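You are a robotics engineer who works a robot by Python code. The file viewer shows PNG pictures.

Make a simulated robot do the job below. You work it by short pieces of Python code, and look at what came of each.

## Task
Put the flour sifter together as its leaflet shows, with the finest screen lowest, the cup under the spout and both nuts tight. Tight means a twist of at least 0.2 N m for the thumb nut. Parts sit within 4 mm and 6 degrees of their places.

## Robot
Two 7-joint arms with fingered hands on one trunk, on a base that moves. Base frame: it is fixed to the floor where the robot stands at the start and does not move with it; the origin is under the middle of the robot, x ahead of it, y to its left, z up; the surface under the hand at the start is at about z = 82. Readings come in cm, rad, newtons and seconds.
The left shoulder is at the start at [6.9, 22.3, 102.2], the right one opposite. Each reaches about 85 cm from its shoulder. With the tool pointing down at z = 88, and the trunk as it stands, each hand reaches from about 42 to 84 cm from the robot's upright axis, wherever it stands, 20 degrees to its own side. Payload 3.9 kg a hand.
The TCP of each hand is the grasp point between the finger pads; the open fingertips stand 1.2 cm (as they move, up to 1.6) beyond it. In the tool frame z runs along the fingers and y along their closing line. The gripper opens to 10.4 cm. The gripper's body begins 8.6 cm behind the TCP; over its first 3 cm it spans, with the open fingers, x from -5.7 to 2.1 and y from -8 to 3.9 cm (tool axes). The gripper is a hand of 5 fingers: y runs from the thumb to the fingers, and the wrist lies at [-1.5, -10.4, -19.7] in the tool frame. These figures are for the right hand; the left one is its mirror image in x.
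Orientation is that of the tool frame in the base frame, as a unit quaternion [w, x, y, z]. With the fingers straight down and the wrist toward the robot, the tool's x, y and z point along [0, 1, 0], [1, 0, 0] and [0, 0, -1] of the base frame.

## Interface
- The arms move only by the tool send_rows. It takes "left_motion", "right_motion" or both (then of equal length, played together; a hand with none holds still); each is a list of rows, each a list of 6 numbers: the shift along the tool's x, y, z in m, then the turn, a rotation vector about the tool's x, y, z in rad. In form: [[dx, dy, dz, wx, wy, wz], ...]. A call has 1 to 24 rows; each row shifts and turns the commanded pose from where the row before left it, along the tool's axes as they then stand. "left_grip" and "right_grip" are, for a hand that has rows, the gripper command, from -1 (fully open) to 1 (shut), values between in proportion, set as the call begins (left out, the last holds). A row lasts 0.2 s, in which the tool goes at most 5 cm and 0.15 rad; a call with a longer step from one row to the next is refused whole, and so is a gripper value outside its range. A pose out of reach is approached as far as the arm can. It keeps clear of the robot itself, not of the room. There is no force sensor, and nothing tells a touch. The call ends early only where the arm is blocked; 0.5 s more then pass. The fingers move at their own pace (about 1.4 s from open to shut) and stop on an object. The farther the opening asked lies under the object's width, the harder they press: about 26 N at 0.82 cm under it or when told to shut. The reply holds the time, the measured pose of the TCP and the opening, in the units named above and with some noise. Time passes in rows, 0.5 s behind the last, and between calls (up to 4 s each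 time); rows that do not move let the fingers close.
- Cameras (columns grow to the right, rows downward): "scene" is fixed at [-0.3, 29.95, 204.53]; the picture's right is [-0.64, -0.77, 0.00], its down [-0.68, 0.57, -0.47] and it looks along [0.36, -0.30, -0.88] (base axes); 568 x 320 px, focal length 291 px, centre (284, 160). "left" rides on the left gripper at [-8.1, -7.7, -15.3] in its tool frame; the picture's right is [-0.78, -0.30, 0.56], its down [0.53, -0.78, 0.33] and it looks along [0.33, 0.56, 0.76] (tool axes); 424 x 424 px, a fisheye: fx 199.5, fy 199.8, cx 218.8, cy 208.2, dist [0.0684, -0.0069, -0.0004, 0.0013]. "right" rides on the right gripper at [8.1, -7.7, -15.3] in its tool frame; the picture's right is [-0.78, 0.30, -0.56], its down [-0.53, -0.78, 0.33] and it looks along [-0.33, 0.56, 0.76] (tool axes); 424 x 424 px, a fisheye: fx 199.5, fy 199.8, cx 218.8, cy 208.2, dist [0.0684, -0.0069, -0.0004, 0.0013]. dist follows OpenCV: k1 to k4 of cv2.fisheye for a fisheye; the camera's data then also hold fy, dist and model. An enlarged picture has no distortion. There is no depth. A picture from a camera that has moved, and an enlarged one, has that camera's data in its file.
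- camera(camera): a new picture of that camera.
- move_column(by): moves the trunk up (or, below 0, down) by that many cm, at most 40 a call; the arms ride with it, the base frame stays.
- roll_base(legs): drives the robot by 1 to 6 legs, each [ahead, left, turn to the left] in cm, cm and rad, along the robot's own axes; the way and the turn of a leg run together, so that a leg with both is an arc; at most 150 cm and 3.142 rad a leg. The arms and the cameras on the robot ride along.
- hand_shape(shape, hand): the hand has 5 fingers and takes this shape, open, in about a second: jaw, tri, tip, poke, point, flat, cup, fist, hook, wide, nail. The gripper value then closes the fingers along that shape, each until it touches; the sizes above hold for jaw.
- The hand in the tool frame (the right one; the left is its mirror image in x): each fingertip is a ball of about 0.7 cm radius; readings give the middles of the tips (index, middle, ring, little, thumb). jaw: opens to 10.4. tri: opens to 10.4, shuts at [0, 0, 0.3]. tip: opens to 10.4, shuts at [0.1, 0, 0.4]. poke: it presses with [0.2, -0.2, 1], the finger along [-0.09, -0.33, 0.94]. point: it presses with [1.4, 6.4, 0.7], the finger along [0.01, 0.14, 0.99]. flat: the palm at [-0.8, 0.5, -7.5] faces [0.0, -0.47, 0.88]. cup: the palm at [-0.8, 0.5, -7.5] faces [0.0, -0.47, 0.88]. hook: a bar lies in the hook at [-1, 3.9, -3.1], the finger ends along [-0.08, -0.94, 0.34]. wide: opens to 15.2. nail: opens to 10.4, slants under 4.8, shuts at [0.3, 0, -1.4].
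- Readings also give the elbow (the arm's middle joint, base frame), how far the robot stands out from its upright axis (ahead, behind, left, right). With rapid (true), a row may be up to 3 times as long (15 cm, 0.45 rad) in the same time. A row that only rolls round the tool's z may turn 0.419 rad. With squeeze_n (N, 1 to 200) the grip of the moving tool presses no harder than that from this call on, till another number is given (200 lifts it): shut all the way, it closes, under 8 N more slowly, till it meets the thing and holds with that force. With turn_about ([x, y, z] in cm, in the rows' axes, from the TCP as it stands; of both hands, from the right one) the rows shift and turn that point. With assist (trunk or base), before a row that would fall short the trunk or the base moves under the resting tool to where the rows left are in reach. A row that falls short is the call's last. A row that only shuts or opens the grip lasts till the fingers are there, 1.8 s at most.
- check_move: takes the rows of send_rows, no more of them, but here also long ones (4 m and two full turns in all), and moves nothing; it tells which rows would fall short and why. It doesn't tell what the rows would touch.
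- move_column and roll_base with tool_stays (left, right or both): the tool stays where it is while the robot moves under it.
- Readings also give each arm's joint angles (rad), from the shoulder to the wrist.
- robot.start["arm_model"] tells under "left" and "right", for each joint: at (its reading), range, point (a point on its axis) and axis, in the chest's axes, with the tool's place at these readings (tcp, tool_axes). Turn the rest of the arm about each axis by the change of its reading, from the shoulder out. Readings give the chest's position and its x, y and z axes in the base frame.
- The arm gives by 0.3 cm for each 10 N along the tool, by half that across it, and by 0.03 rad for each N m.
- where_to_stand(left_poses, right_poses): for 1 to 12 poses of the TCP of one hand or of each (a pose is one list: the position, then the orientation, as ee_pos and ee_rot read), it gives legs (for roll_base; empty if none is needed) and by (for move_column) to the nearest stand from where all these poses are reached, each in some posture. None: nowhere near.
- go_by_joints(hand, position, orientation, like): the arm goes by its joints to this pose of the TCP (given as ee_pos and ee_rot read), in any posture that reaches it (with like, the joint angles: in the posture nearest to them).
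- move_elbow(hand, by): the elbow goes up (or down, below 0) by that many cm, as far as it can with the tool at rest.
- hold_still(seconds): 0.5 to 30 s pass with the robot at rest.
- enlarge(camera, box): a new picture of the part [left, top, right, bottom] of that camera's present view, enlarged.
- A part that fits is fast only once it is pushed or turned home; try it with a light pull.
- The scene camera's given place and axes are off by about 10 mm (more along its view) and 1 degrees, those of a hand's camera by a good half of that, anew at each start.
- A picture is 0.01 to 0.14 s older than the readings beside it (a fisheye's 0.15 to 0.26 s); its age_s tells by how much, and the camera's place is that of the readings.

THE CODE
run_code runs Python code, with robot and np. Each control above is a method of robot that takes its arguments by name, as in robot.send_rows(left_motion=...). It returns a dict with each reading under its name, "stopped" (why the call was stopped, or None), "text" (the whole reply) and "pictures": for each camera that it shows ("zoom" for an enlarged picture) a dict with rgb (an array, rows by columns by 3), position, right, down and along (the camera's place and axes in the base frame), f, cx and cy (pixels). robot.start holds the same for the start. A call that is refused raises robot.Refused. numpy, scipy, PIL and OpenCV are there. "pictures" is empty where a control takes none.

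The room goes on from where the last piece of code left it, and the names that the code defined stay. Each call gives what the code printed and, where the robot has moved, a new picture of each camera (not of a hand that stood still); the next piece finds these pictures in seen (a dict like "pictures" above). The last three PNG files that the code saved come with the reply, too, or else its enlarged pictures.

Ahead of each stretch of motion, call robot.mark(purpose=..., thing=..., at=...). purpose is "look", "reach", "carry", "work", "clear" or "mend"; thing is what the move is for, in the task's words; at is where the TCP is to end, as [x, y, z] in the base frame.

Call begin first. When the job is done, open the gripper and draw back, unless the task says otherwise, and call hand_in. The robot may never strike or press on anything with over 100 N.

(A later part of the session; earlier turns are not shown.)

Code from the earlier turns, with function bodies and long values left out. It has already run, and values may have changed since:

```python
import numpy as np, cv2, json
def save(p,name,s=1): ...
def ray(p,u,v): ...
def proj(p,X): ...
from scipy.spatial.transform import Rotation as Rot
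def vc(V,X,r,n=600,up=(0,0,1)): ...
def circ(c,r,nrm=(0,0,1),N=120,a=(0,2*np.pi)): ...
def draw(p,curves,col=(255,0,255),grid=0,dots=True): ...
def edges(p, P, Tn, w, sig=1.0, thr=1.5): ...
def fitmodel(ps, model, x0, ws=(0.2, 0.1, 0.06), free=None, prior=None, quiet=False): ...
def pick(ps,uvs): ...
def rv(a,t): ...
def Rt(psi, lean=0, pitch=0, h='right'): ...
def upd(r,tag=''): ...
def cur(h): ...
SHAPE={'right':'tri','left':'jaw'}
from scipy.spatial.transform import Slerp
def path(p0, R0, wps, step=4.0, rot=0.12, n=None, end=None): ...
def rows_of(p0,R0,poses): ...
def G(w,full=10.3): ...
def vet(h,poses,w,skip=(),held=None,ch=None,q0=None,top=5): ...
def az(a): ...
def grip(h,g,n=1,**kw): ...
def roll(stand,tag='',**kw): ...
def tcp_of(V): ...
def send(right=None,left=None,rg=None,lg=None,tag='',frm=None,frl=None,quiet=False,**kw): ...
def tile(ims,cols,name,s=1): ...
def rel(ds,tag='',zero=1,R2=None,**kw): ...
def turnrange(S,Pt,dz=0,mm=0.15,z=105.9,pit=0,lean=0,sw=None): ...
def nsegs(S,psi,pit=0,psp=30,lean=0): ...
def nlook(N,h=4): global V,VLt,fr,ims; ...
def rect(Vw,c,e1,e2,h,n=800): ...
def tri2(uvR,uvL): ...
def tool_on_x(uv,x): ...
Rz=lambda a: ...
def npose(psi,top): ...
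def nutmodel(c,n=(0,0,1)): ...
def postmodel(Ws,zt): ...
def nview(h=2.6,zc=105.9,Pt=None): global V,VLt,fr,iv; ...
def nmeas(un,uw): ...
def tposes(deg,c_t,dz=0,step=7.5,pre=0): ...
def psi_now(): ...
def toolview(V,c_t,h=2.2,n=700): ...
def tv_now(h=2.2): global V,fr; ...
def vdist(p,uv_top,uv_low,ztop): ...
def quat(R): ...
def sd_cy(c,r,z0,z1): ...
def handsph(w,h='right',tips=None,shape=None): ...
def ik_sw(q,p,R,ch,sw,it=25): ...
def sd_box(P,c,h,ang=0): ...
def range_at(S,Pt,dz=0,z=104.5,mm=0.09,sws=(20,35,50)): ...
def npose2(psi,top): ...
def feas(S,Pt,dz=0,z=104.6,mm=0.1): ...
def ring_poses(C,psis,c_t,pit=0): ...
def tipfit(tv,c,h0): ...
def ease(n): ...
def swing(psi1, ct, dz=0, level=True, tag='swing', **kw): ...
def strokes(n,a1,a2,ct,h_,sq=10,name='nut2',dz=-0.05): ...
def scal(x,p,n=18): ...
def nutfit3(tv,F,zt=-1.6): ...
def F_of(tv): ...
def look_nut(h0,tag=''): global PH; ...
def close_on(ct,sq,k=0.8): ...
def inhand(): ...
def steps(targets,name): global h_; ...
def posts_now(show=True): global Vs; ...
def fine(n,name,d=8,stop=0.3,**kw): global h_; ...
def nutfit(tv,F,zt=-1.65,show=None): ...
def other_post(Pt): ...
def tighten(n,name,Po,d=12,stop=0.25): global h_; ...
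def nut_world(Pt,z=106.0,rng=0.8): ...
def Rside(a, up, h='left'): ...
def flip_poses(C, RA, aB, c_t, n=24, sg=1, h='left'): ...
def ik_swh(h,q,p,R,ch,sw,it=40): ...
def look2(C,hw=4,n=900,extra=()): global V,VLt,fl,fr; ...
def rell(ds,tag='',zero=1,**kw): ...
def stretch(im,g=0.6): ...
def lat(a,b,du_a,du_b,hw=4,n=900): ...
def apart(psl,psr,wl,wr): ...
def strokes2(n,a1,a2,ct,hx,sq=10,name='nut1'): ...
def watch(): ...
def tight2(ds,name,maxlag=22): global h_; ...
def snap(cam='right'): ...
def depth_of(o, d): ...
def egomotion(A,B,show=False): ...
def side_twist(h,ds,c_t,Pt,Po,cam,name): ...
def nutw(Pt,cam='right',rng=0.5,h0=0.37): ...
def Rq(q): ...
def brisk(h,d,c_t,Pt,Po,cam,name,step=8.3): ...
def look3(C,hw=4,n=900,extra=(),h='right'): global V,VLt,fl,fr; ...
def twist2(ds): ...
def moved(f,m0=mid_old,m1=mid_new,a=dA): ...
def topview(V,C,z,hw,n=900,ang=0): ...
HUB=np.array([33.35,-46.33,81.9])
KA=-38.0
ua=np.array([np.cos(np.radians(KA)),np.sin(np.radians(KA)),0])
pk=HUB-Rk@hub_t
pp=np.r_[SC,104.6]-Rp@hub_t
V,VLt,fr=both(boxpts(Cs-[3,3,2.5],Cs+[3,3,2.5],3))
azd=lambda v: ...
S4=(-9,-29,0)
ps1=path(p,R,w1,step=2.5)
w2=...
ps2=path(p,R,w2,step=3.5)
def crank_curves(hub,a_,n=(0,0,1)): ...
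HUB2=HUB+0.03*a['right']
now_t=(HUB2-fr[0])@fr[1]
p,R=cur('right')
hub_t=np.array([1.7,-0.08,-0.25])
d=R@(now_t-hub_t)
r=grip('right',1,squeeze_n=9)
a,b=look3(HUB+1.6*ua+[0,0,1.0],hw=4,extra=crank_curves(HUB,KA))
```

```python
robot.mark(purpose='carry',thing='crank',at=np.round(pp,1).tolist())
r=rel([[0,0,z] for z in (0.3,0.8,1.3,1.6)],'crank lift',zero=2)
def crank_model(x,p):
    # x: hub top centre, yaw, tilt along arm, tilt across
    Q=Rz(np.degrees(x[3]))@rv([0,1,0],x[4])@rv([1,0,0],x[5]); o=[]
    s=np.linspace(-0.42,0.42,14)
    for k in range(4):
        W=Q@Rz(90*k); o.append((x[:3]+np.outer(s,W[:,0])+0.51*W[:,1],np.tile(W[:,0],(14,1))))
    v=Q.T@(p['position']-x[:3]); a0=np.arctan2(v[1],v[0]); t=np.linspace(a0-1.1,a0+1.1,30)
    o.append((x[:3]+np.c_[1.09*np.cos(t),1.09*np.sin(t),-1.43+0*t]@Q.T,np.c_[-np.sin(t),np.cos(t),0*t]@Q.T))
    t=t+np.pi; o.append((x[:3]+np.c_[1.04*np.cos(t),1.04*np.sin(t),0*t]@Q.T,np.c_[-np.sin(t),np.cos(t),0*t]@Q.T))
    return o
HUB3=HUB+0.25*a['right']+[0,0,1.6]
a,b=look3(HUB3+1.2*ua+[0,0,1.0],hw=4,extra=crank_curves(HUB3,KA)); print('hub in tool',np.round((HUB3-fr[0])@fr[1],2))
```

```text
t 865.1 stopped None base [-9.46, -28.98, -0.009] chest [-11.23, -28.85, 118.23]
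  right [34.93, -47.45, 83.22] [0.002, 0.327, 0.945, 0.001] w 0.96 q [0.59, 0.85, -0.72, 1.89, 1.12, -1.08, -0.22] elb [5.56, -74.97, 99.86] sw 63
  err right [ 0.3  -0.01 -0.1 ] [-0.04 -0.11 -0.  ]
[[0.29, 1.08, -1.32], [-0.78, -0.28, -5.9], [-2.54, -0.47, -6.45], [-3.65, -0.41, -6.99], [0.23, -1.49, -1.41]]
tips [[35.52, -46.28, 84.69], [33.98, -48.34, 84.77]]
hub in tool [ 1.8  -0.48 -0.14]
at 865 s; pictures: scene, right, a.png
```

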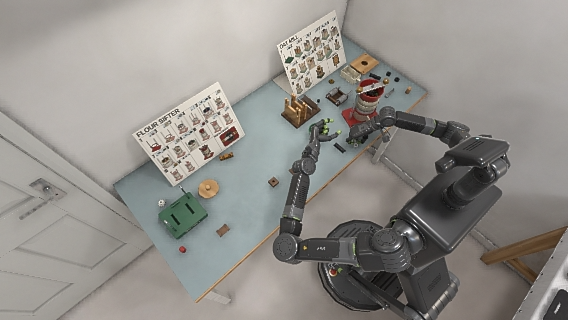

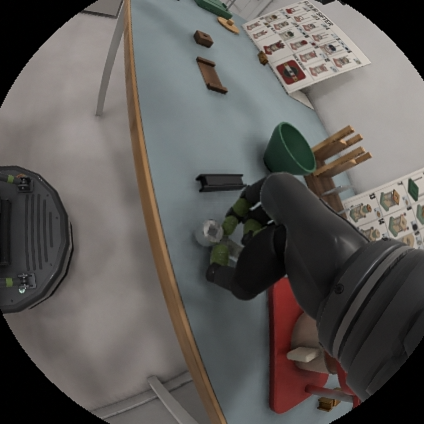

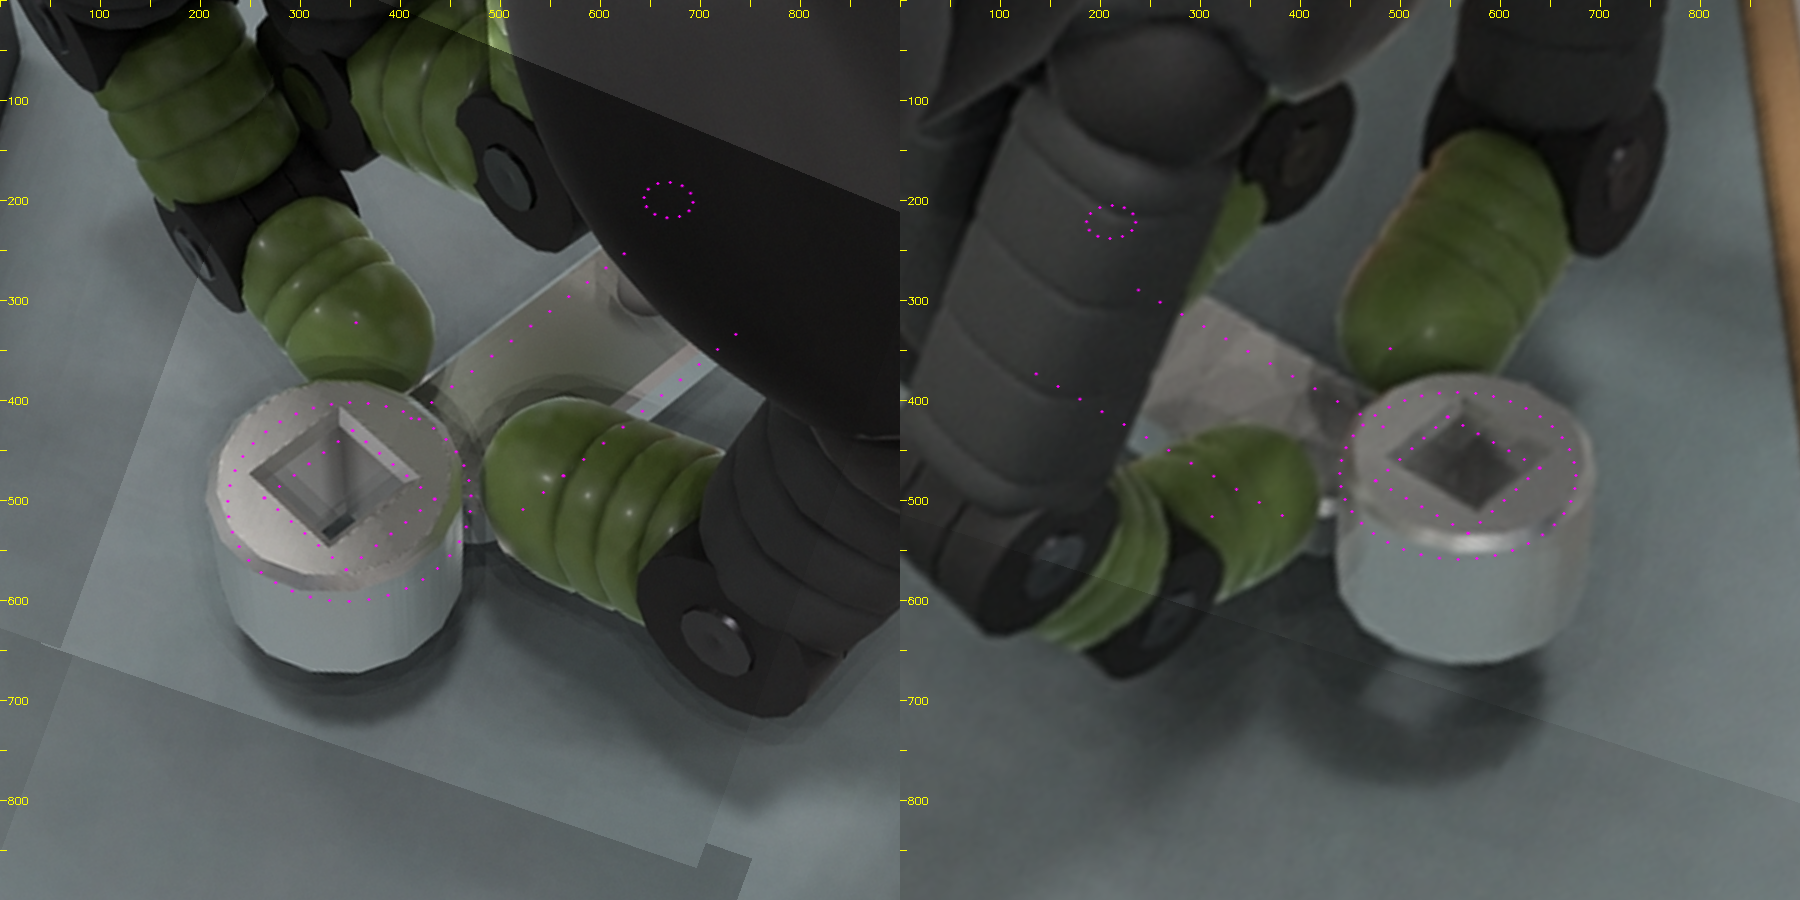

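```python
def crank_model(x,p):
    # x: hub top centre, yaw, tilt along arm, tilt across
    Q=Rz(np.degrees(x[3]))@rv([0,1,0],x[4])@rv([1,0,0],x[5]); o=[]
    s=np.linspace(-0.42,0.42,14)
    for k in range(4):
        W=Q@Rz(90*k); o.append((x[:3]+np.outer(s,W[:,0])+KQ[0]*W[:,1],np.tile(W[:,0],(14,1))))
    v=p['position']-p['c0']; a0=np.arctan2(v[1],v[0])-p['yaw0']; t=np.linspace(a0-1.0,a0+1.0,30)
    o.append((x[:3]+np.c_[KQ[1]*np.cos(t),KQ[1]*np.sin(t),-KQ[2]+0*t]@Q.T,np.c_[-np.sin(t),np.cos(t),0*t]@Q.T))
    t=t+np.pi; o.append((x[:3]+np.c_[KQ[3]*np.cos(t),KQ[3]*np.sin(t),0*t]@Q.T,np.c_[-np.sin(t),np.cos(t),0*t]@Q.T))
    s=np.linspace(1.9,3.4,20); o.append((x[:3]+np.c_[s,KQ[4]+0*s,-KQ[5]+0*s]@Q.T,np.tile(Q[:,0],(20,1))))
    return o
KQ=[0.51,1.07,1.43,1.03,0.72,0.83]
def crank_fit(ht=np.array([1.78,-0.25,-1.65]),V_=None,tag=''):
    Vv=V_ or V; F=tcp_of(Vv); c=F[0]+F[1]@ht; tv=vc(Vv,c+F[1]@[-0.9,0,0.6],2.8,900); yaw=np.arctan2(-F[1][1,0],-F[1][0,0]); tv['c0']=c; tv['yaw0']=yaw
    best=None
    for du in np.arange(-0.3,0.31,0.06):
        for dv in np.arange(-0.3,0.31,0.06):
            x0=np.r_[c+du*tv['right']+dv*tv['down'],yaw,0,0]; m_=crank_model(x0,tv); P=np.concatenate([q for q,_ in m_]); T=np.concatenate([q for _,q in m_]); m,n,ok=edges(tv,P,T,0.05)
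            e=abs(np.einsum('ij,ij->i',proj(tv,P)-m,n)); s=np.mean(np.where(ok,np.minimum(e,5),5))
            if best is None or s<best[0]: best=(s,x0)
    x0=best[1]; x=fitmodel([tv],crank_model,x0,ws=(0.06,0.05,0.04),quiet=True,prior=lambda xx:np.array([0.05*((xx[:3]-x0[:3])@tv['along'])]))
    Q=Rz(np.degrees(x[3]))@rv([0,1,0],x[4])@rv([1,0,0],x[5]); ht=(x[:3]-F[0])@F[1]; Qt=F[1].T@Q
    print(tag,'hub top in tool',np.round(ht,2),'yaw %.1f (hand %.1f)'%(np.degrees(x[3]),np.degrees(yaw)),'pin end down %.1f, roll %.1f'%tuple(np.degrees(x[4:6])))
    return draw(tv,[q for q,_ in crank_model(x,tv)],grid=50),ht,Qt
im,ht,Qt=crank_fit(); tile([im],1,'a.png')
```

```text
hub top in tool [ 1.85 -0.37 -1.88] yaw -38.8 (hand -38.1) pin end down -0.8, roll 0.1
at 865 s; pictures: a.png
```

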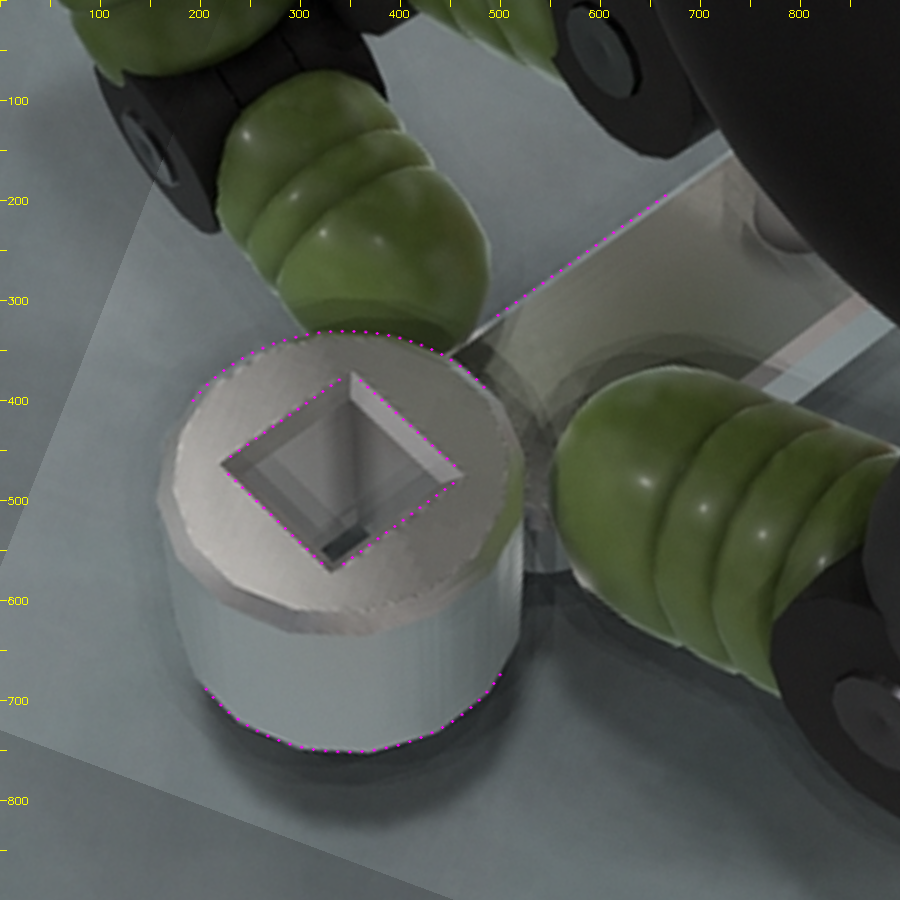

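```python
p,R=cur('right'); ht=np.array([1.78,-0.28,-1.68]); Rp=Rt(-15.8); TIPw=np.array([44.55,-63.05,107.3])
ph=TIPw+[0,0,1.0+1.45]-Rp@ht; print(ph)
held=np.array([[1.78,-0.28,-0.95,1.3],[0,-0.28,-0.55,0.85],[-1.3,-0.28,-0.55,0.85],[-2.3,-0.28,-0.55,0.85]])
ps=path(p,R,[(p+[0,0,4],R),(np.array([35.5,-50,103]),Rt(38)),(np.array([39.5,-58,110.5]),Rt(8)),(ph+[0,0,1.5],Rp),(ph,Rp)],step=2.8)
vet('right',ps,1.0,held=held,skip=('table','crank'),top=4); print(len(ps),robot.check_move(right_motion=rows_of(p,R,ps).tolist())['text'][:200])
r=send(right=ps+ps[-1:],frm=(p,R),tag='crank over shaft'); print(r['right_fingertips'])
a,b=look3(TIPw+[0,0,0.8],hw=3.5,extra=[circ(TIPw,0.22,N=12)]); im,ht2,Qt=crank_fit(ht); save(im,'b.png')
```

```text
[ 44.3347622 -64.8389865 108.07     ]
  rows 18 margin 0.27 (row 16 j6) dq 0.09 q [1.17, 0.91, -0.63, 1.72, 0.87, -1.71, 0.7] sw 56 elb [12.0, -76.0, 111.0] [(0.5, 'shaft', 'held', 17), (2.2, 'nutR', 'held', 17), (2.8, 'postR', 'held', 17), (3.2, 'bar', 'held', 17)]
18 every row is in reach
right fingertips at the last pose, as now bent (base frame): [[45.4, -64.8, 109.5], [43.8, -65.5, 114.1], [43.1, -67.1, 114.7], [42.8, -68.2, 115.2], [42.9, -64.1, 109.6]]
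t 869.4 stopped None base [-9.46, -28.98, -0.009] chest [-11.19, -28.89, 118.23]
  right [44.23, -64.81, 107.9] [-0.002, 0.797, 0.605, -0.004] w 0.96 q [1.18, 0.9, -0.63, 1.72, 0.86, -1.73, 0.7] elb [12.51, -76.17, 110.9] sw 55
  err right [-0.1   0.03 -0.17] [-0.09  0.5   0.2 ]
[[0.29, 1.08, -1.32], [-0.78, -0.28, -5.9], [-2.54, -0.47, -6.45], [-3.65, -0.41, -6.99], [0.17, -1.54, -1.49]]
tips [[45.62, -64.65, 109.41], [43.06, -64.06, 109.6]]
 hub top in tool [ 1.85 -0.28 -1.64] yaw -105.0 (hand -105.6) pin end down -2.6, roll -3.4
at 869 s; pictures: scene, right, a.png, b.png
```

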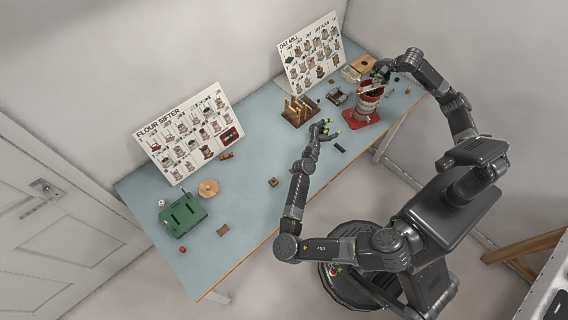

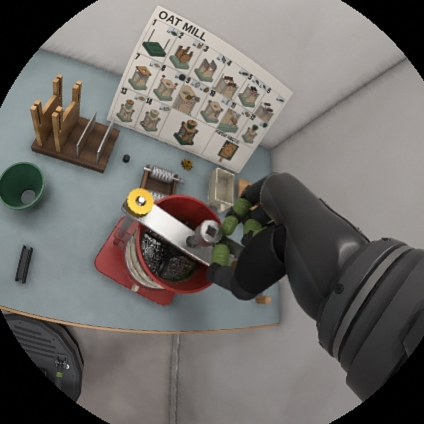

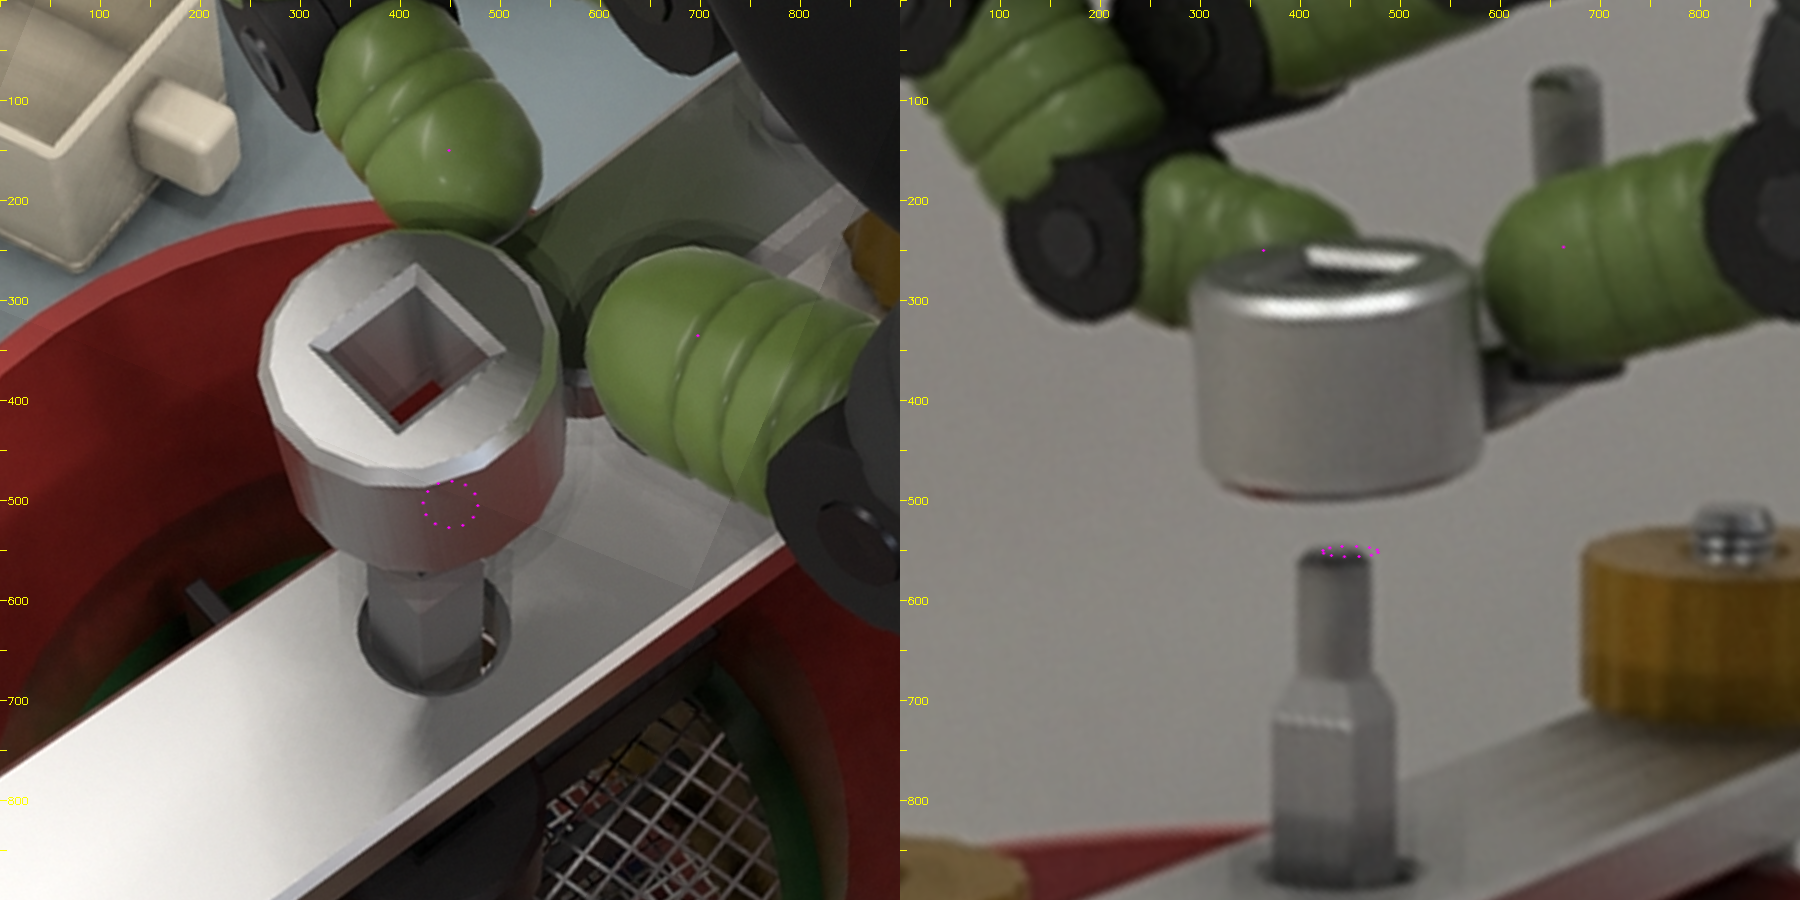

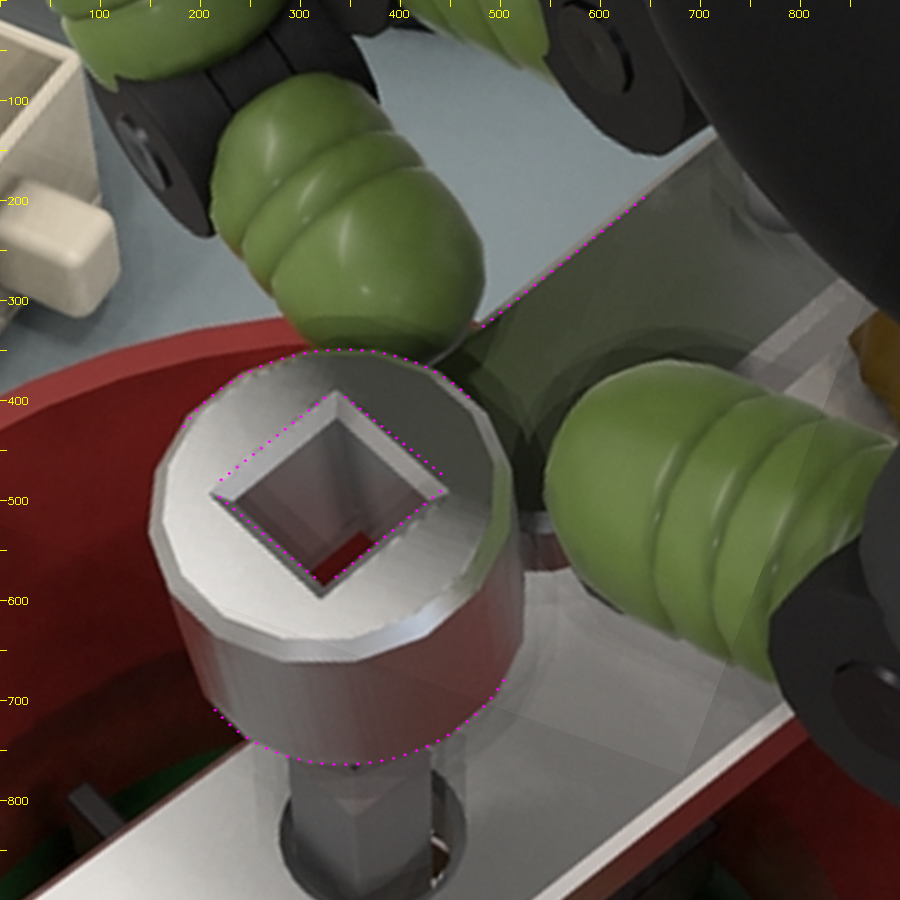

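```python
d=lat(a,b,415-424,443-435,hw=3.5)
p,R=cur('right'); hb=np.array([1.72,-0.27,-0.15]); C=p+R@hb
R2=R@rv([0,1,0],np.radians(5.0)); print('hub top moves',np.round((R2-R)@np.array([0,0,-1.45]),2),'pin end',np.round((R2-R)@np.array([-3.95,0,0]),2))
if ((R2-R)@np.array([-3.95,0,0]))[2]>0: R2=R@rv([0,1,0],np.radians(-5.0))
R2=Rz(-0.9)@R2; Rm=Slerp([0,1],Rot.from_matrix(np.array([R,R2])))(0.6).as_matrix()
ps=[(C-0.6*d+[0,0,-0.1]-Rm@hb,Rm)]+[(C-d+[0,0,-z]-R2@hb,R2) for z in (0.3,0.7,1.1,1.4,1.4)]
r=send(right=ps,frm=(p,R),tag='crank on tip'); print(r['right_fingertips'])
a,b=look3(TIPw+[0,0,-0.2],hw=3.5)
```

```text
offset [-0.14  0.34] cond [[-0.84, -0.55], [-0.98, -0.21]]
hub top moves [-0.03 -0.12 -0.01] pin end [ 0.    0.01 -0.34]
t 871.6 stopped None base [-9.46, -28.98, -0.009] chest [-11.19, -28.89, 118.23]
  right [44.41, -65.13, 106.8] [-0.026, 0.801, 0.597, 0.033] w 0.9 q [1.1, 0.94, -0.57, 1.73, 0.9, -1.66, 0.73] elb [11.21, -77.06, 109.78] sw 55
  err right [ 0.07 -0.01  0.45] [-0.05 -0.33 -0.1 ]
[[0.29, 1.08, -1.32], [-0.78, -0.28, -5.9], [-2.54, -0.47, -6.45], [-3.65, -0.41, -6.99], [0.18, -1.37, -1.49]]
tips [[45.68, -65.34, 108.2], [43.3, -64.75, 108.36]]
at 872 s; pictures: scene, right, a.png
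```

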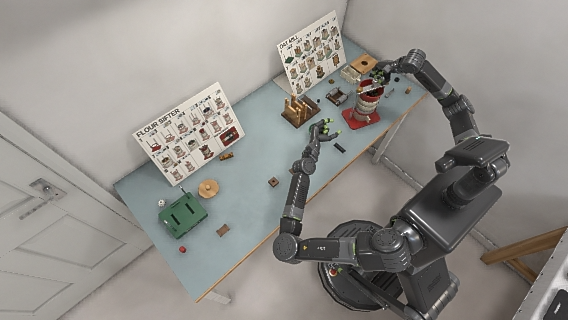

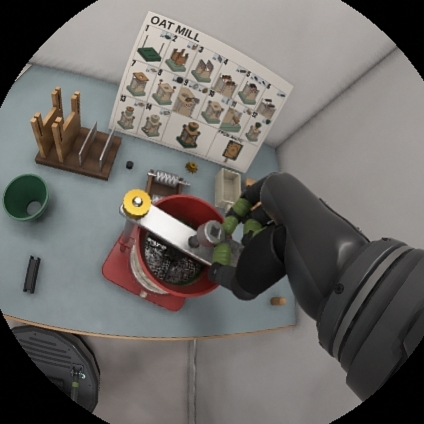

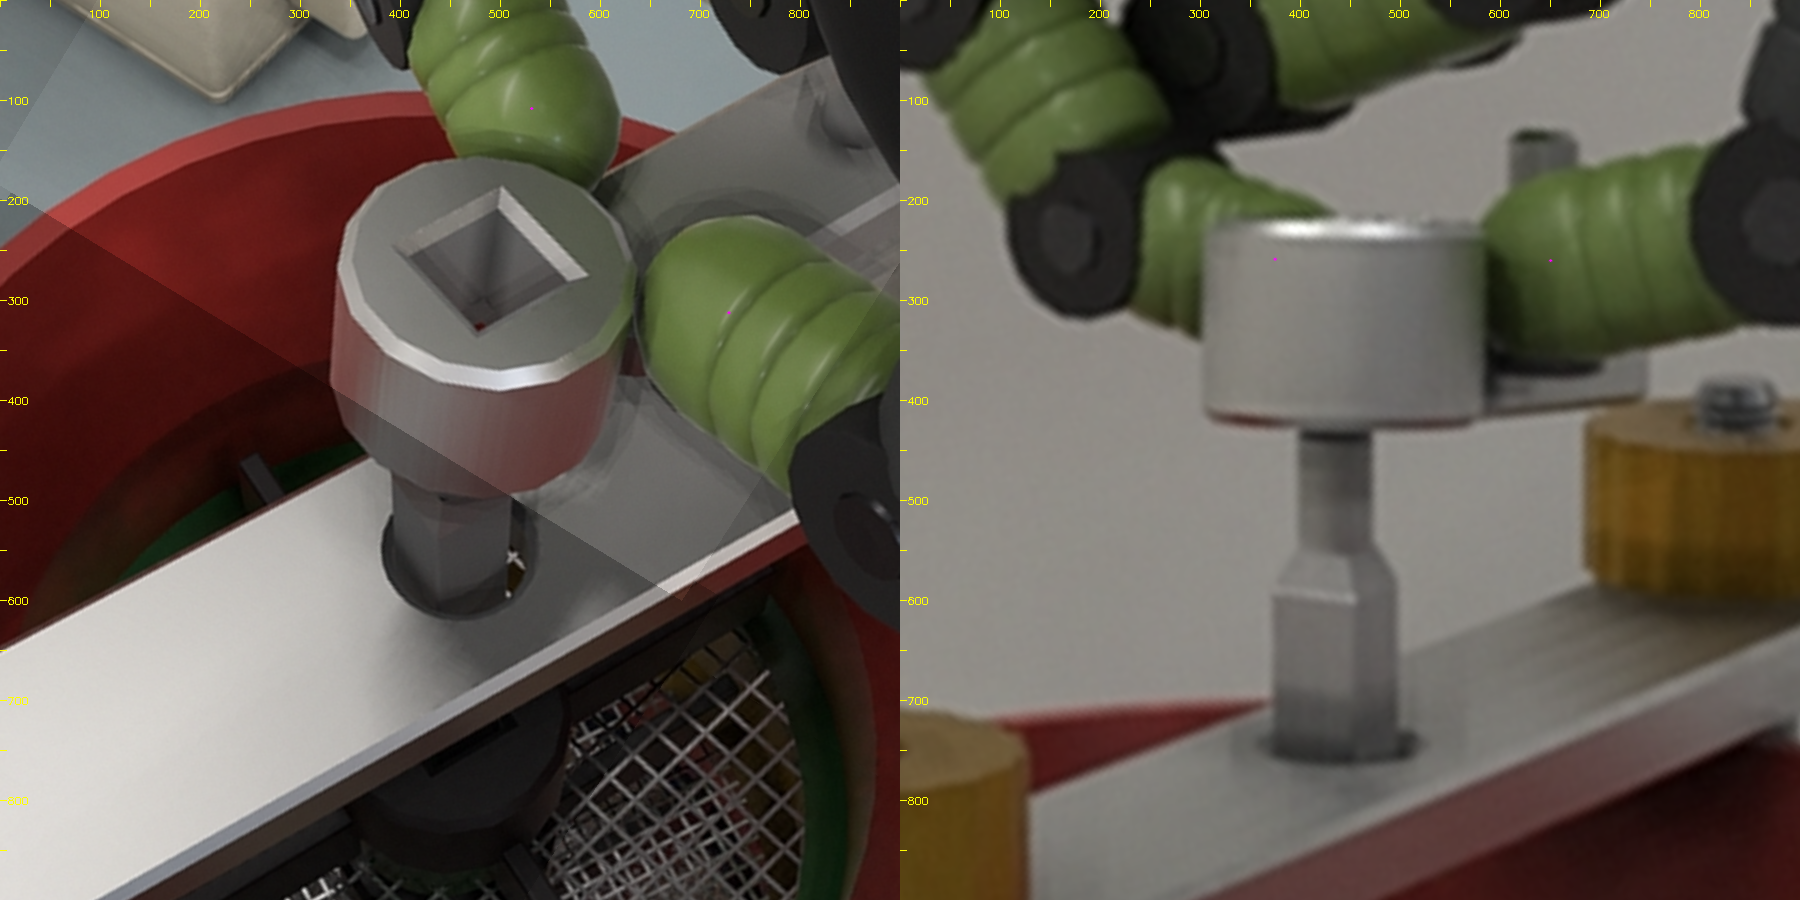

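```python
robot.mark(purpose='mend',thing='crank',at=[44.3,-64.9,107.3])
p,R=cur('right'); hb=np.array([1.72,-0.27,-0.4]); C=p+R@hb; R2=R@rv([0,1,0],np.radians(-5.0)); R2=R2 if abs(R2[2,2])>abs(R[2,2]) else R@rv([0,1,0],np.radians(5.0))
Rm=Slerp([0,1],Rot.from_matrix(np.array([R,R2])))(0.5).as_matrix()
ps=[(C+[0,0,0.5]-R@hb,R),(C+[0,0.05,0.75]-Rm@hb,Rm)]+[(C+[0.03,0.12,0.85]-R2@hb,R2)]*2
r=send(right=ps,frm=(p,R),tag='crank up'); print(r['right_fingertips'])
a,b=look3(TIPw+[0,0,-0.2],hw=3.5); im,ht2,Qt=crank_fit(ht); save(im,'b.png')
```

```text
t 872.6 stopped None base [-9.46, -28.98, -0.009] chest [-11.25, -29.05, 118.17]
  right [44.37, -65.17, 107.6] [0.001, 0.801, 0.598, -0.002] w 0.89 q [1.17, 0.91, -0.62, 1.72, 0.85, -1.73, 0.71] elb [12.14, -76.54, 110.32] sw 55
  err right [-0.06 -0.12 -0.2 ] [-0.09 -0.06  0.09]
[[0.29, 1.08, -1.32], [-0.78, -0.28, -5.9], [-2.54, -0.47, -6.45], [-3.65, -0.41, -6.99], [0.18, -1.37, -1.49]]
tips [[45.52, -65.04, 109.08], [43.14, -64.44, 109.25]]
 hub top in tool [ 1.76 -0.38 -1.91] yaw -102.3 (hand -106.6) pin end down 0.8, roll -3.6
at 873 s; pictures: scene, right, a.png, b.png
```

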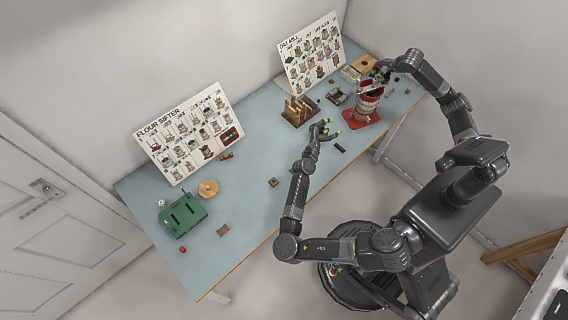

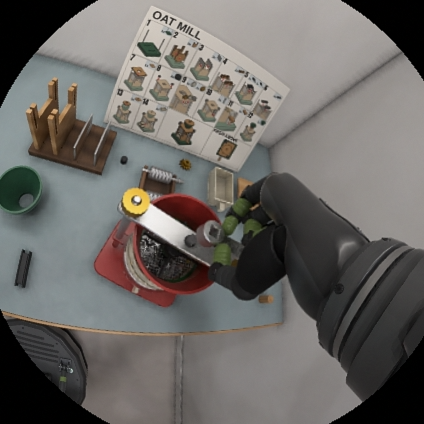

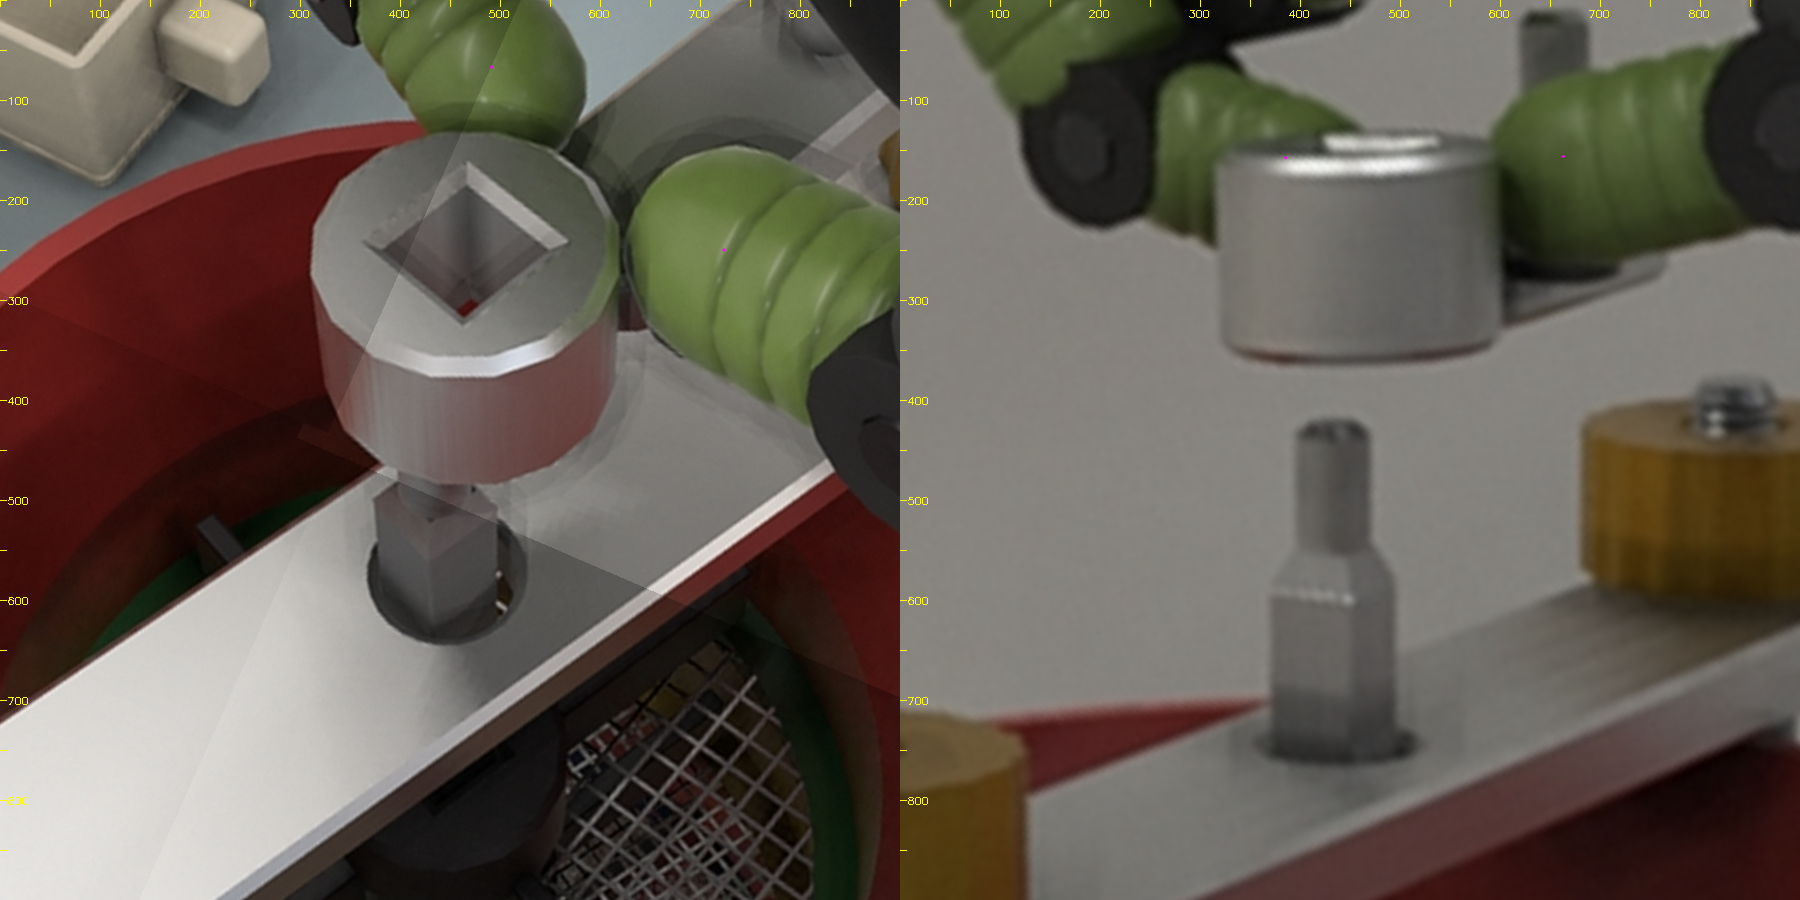

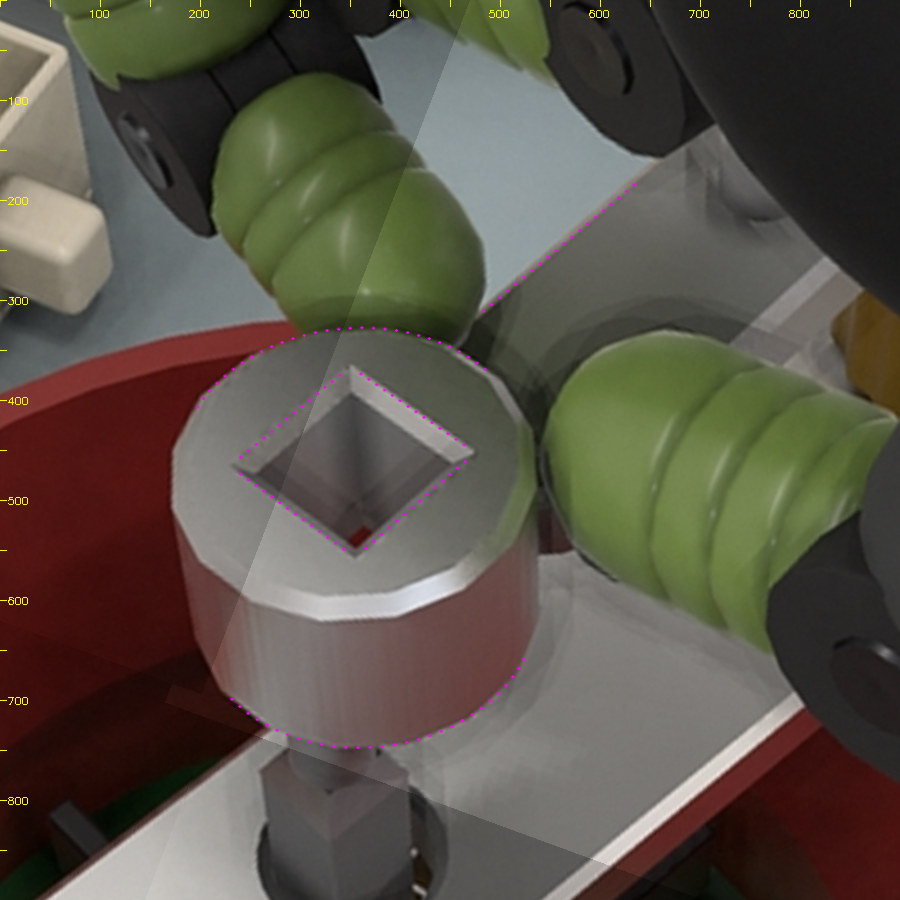

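```python
Sq=pick([a,b],[(436,503),(432,590)]); Hp=pick([a,b],[(465,242),(459,150)]); Hh=pick([a,b],[(447,582),(439,744)])
print('hub top - square',np.round(Hp-Sq,2),' bar hole - square',np.round(Hh-Sq,2))
Qw=fr[1]@Qt; print('hub axis',np.round(Qw[:,2],3),'in tool',np.round((Hp-fr[0])@fr[1],2))
# hub axis from the two silhouettes
def axis_from(views):
    A=[];y=[]
    for c,(u0,v0),(u1,v1) in views:
        o,d0=ray(c,u0,v0); _,d1=ray(c,u1,v1); A.append(np.cross(d0,d1))
    return np.array([n/np.linalg.norm(n) for n in A])
print(axis_from([(a,(465,242),(466,370)),(b,(459,150),(461,342))]))
c1=vc(V,Hp,1.6,800); c2=vc(VLt,Hp+[0,0,-0.7],2.0,800); tile([draw(c1,[],grid=50),draw(c2,[],grid=50),topview(V,Hp,Hp[2],1.5,800,ang=-106.5)],3,'a.png')
```

```text
[ 44.73 -63.14 105.96] [0.02 0.02]
[ 44.59 -63.36 109.42] [0.04 0.04]
[ 44.65 -63.13 104.72] [0.01 0.01]
hub top - square [-0.14 -0.22  3.46]  bar hole - square [-0.08  0.01 -1.24]
hub axis [ 0.059 -0.027  0.998] in tool [ 1.63 -0.29 -1.67]
[[ 0.82622091  0.56326199 -0.00974357]
 [ 0.97665293  0.21456253 -0.01058148]]
at 873 s; pictures: a.png
```

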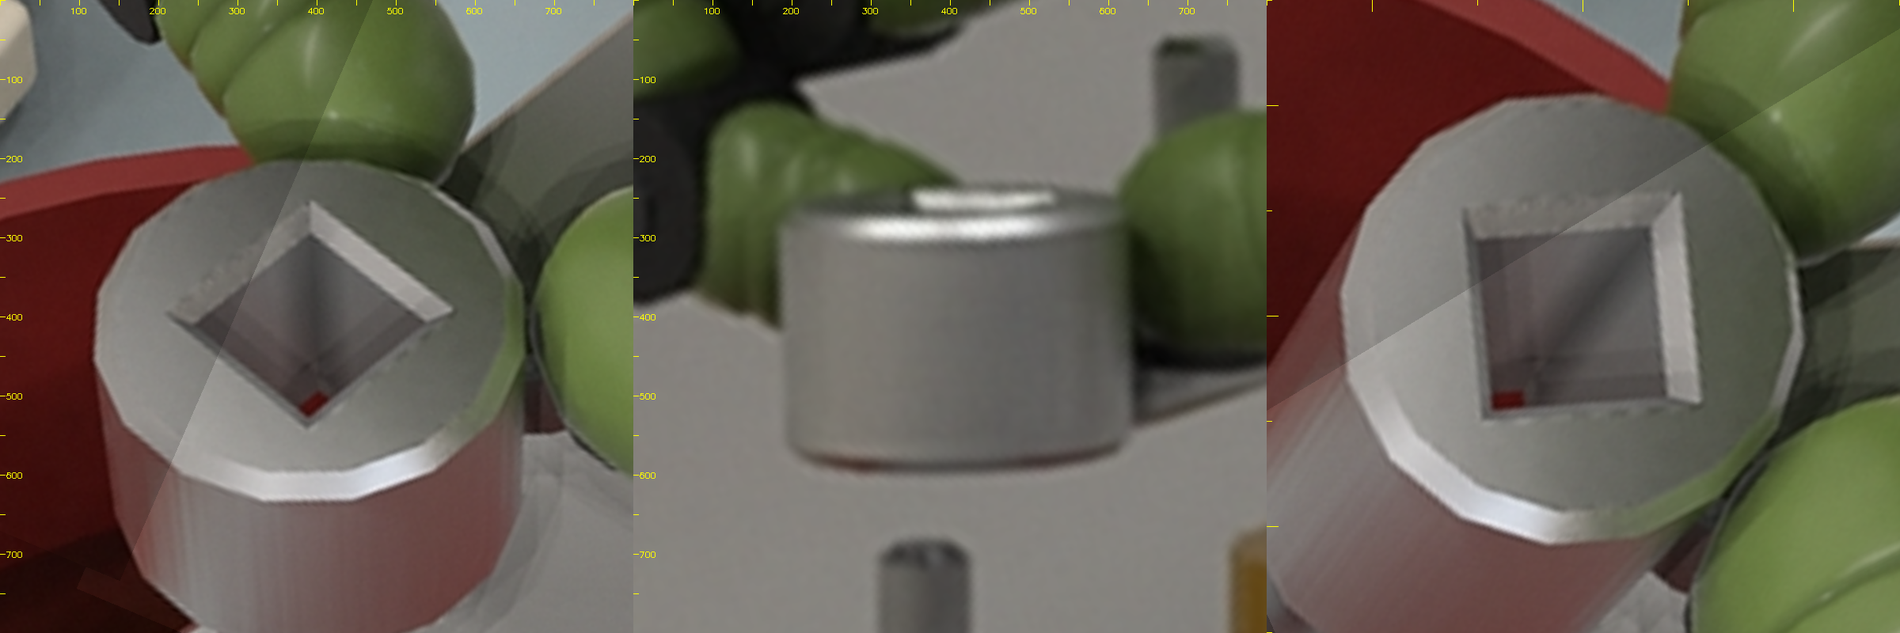

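```python
robot.mark(purpose='carry',thing='crank',at=[44.4,-64.9,104.4])
p,R=cur('right'); hb=np.array([1.63,-0.29,-0.22]); C=p+R@hb; R2=Rz(-4.3)@R; d=np.array([0.14,0.22,0])
ps=[(C+d*f+[0,0,-0.42*f]-Rz(-4.3*f)@R@hb,Rz(-4.3*f)@R) for f in (0.5,1,1,1)]
r=send(right=ps,frm=(p,R),tag='crank near tip')
a,b=look3(TIPw+[0,0,-0.2],hw=3.5)
```

```text
t 873.4 stopped None base [-9.46, -28.98, -0.009] chest [-11.26, -29.08, 118.17]
  right [44.44, -64.93, 107.14] [-0.001, 0.822, 0.569, -0.002] w 0.89 q [1.16, 0.89, -0.64, 1.73, 0.81, -1.76, 0.78] elb [12.61, -75.95, 110.58] sw 55
  err right [ 0.05  0.   -0.04] [0.18 0.12 0.2 ]
tips [[45.46, -64.97, 108.64], [43.22, -64.26, 108.7]]
at 873 s; pictures: scene, right, a.png
```

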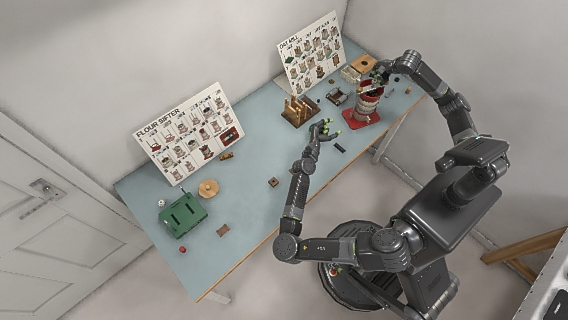

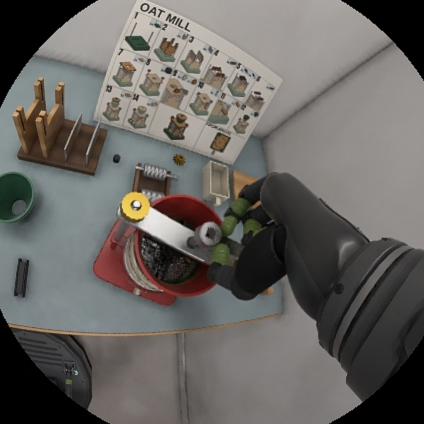

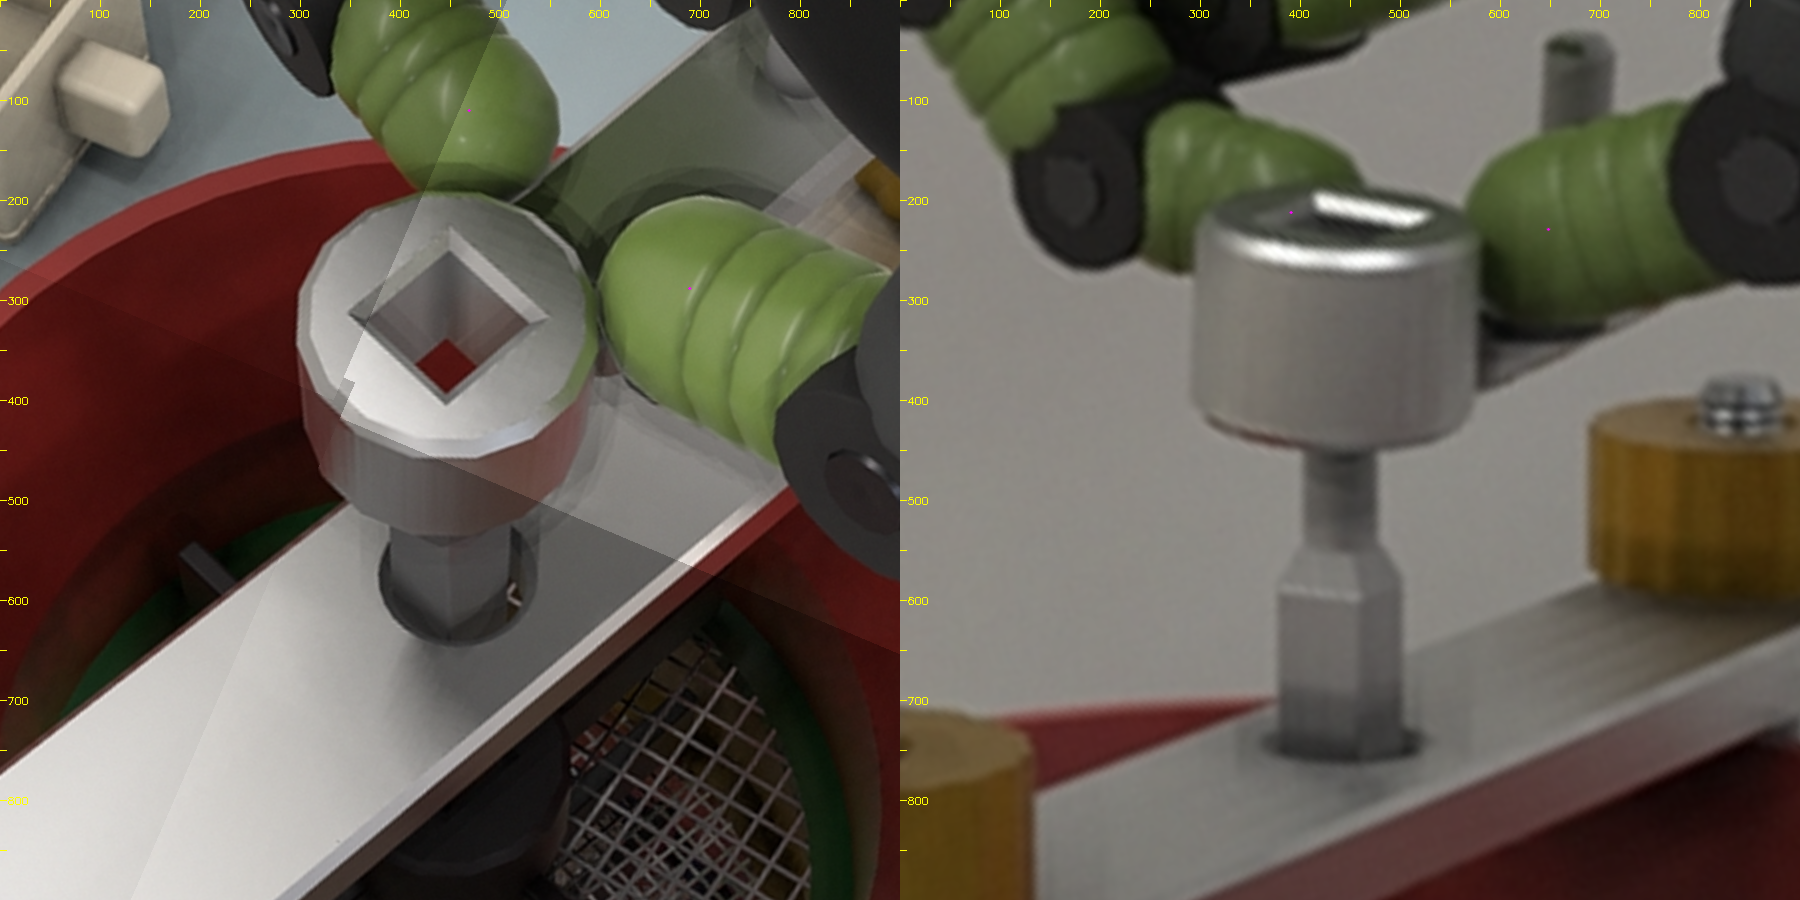

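```python
r=rel([[-0.01,0,-z] for z in (0.25,0.55,0.85,1.0)],'crank on tip',zero=2)
a,b=look3(TIPw+[0,0,-0.8],hw=3.5)
```

```text
t 874.7 stopped None base [-9.46, -28.98, -0.009] chest [-11.26, -29.07, 118.2]
  right [44.62, -64.75, 106.2] [-0.001, 0.822, 0.569, -0.002] w 0.84 q [1.15, 0.9, -0.66, 1.74, 0.82, -1.73, 0.8] elb [12.16, -76.04, 110.25] sw 57
  err right [0.19 0.18 0.06] [0. 0. 0.]
[[0.46, 1.0, -1.37], [-0.78, -0.28, -5.9], [-2.54, -0.47, -6.45], [-3.65, -0.41, -6.99], [0.39, -1.38, -1.52]]
tips [[45.57, -64.82, 107.62], [43.32, -64.05, 107.78]]
at 875 s; pictures: scene, right, a.png
```

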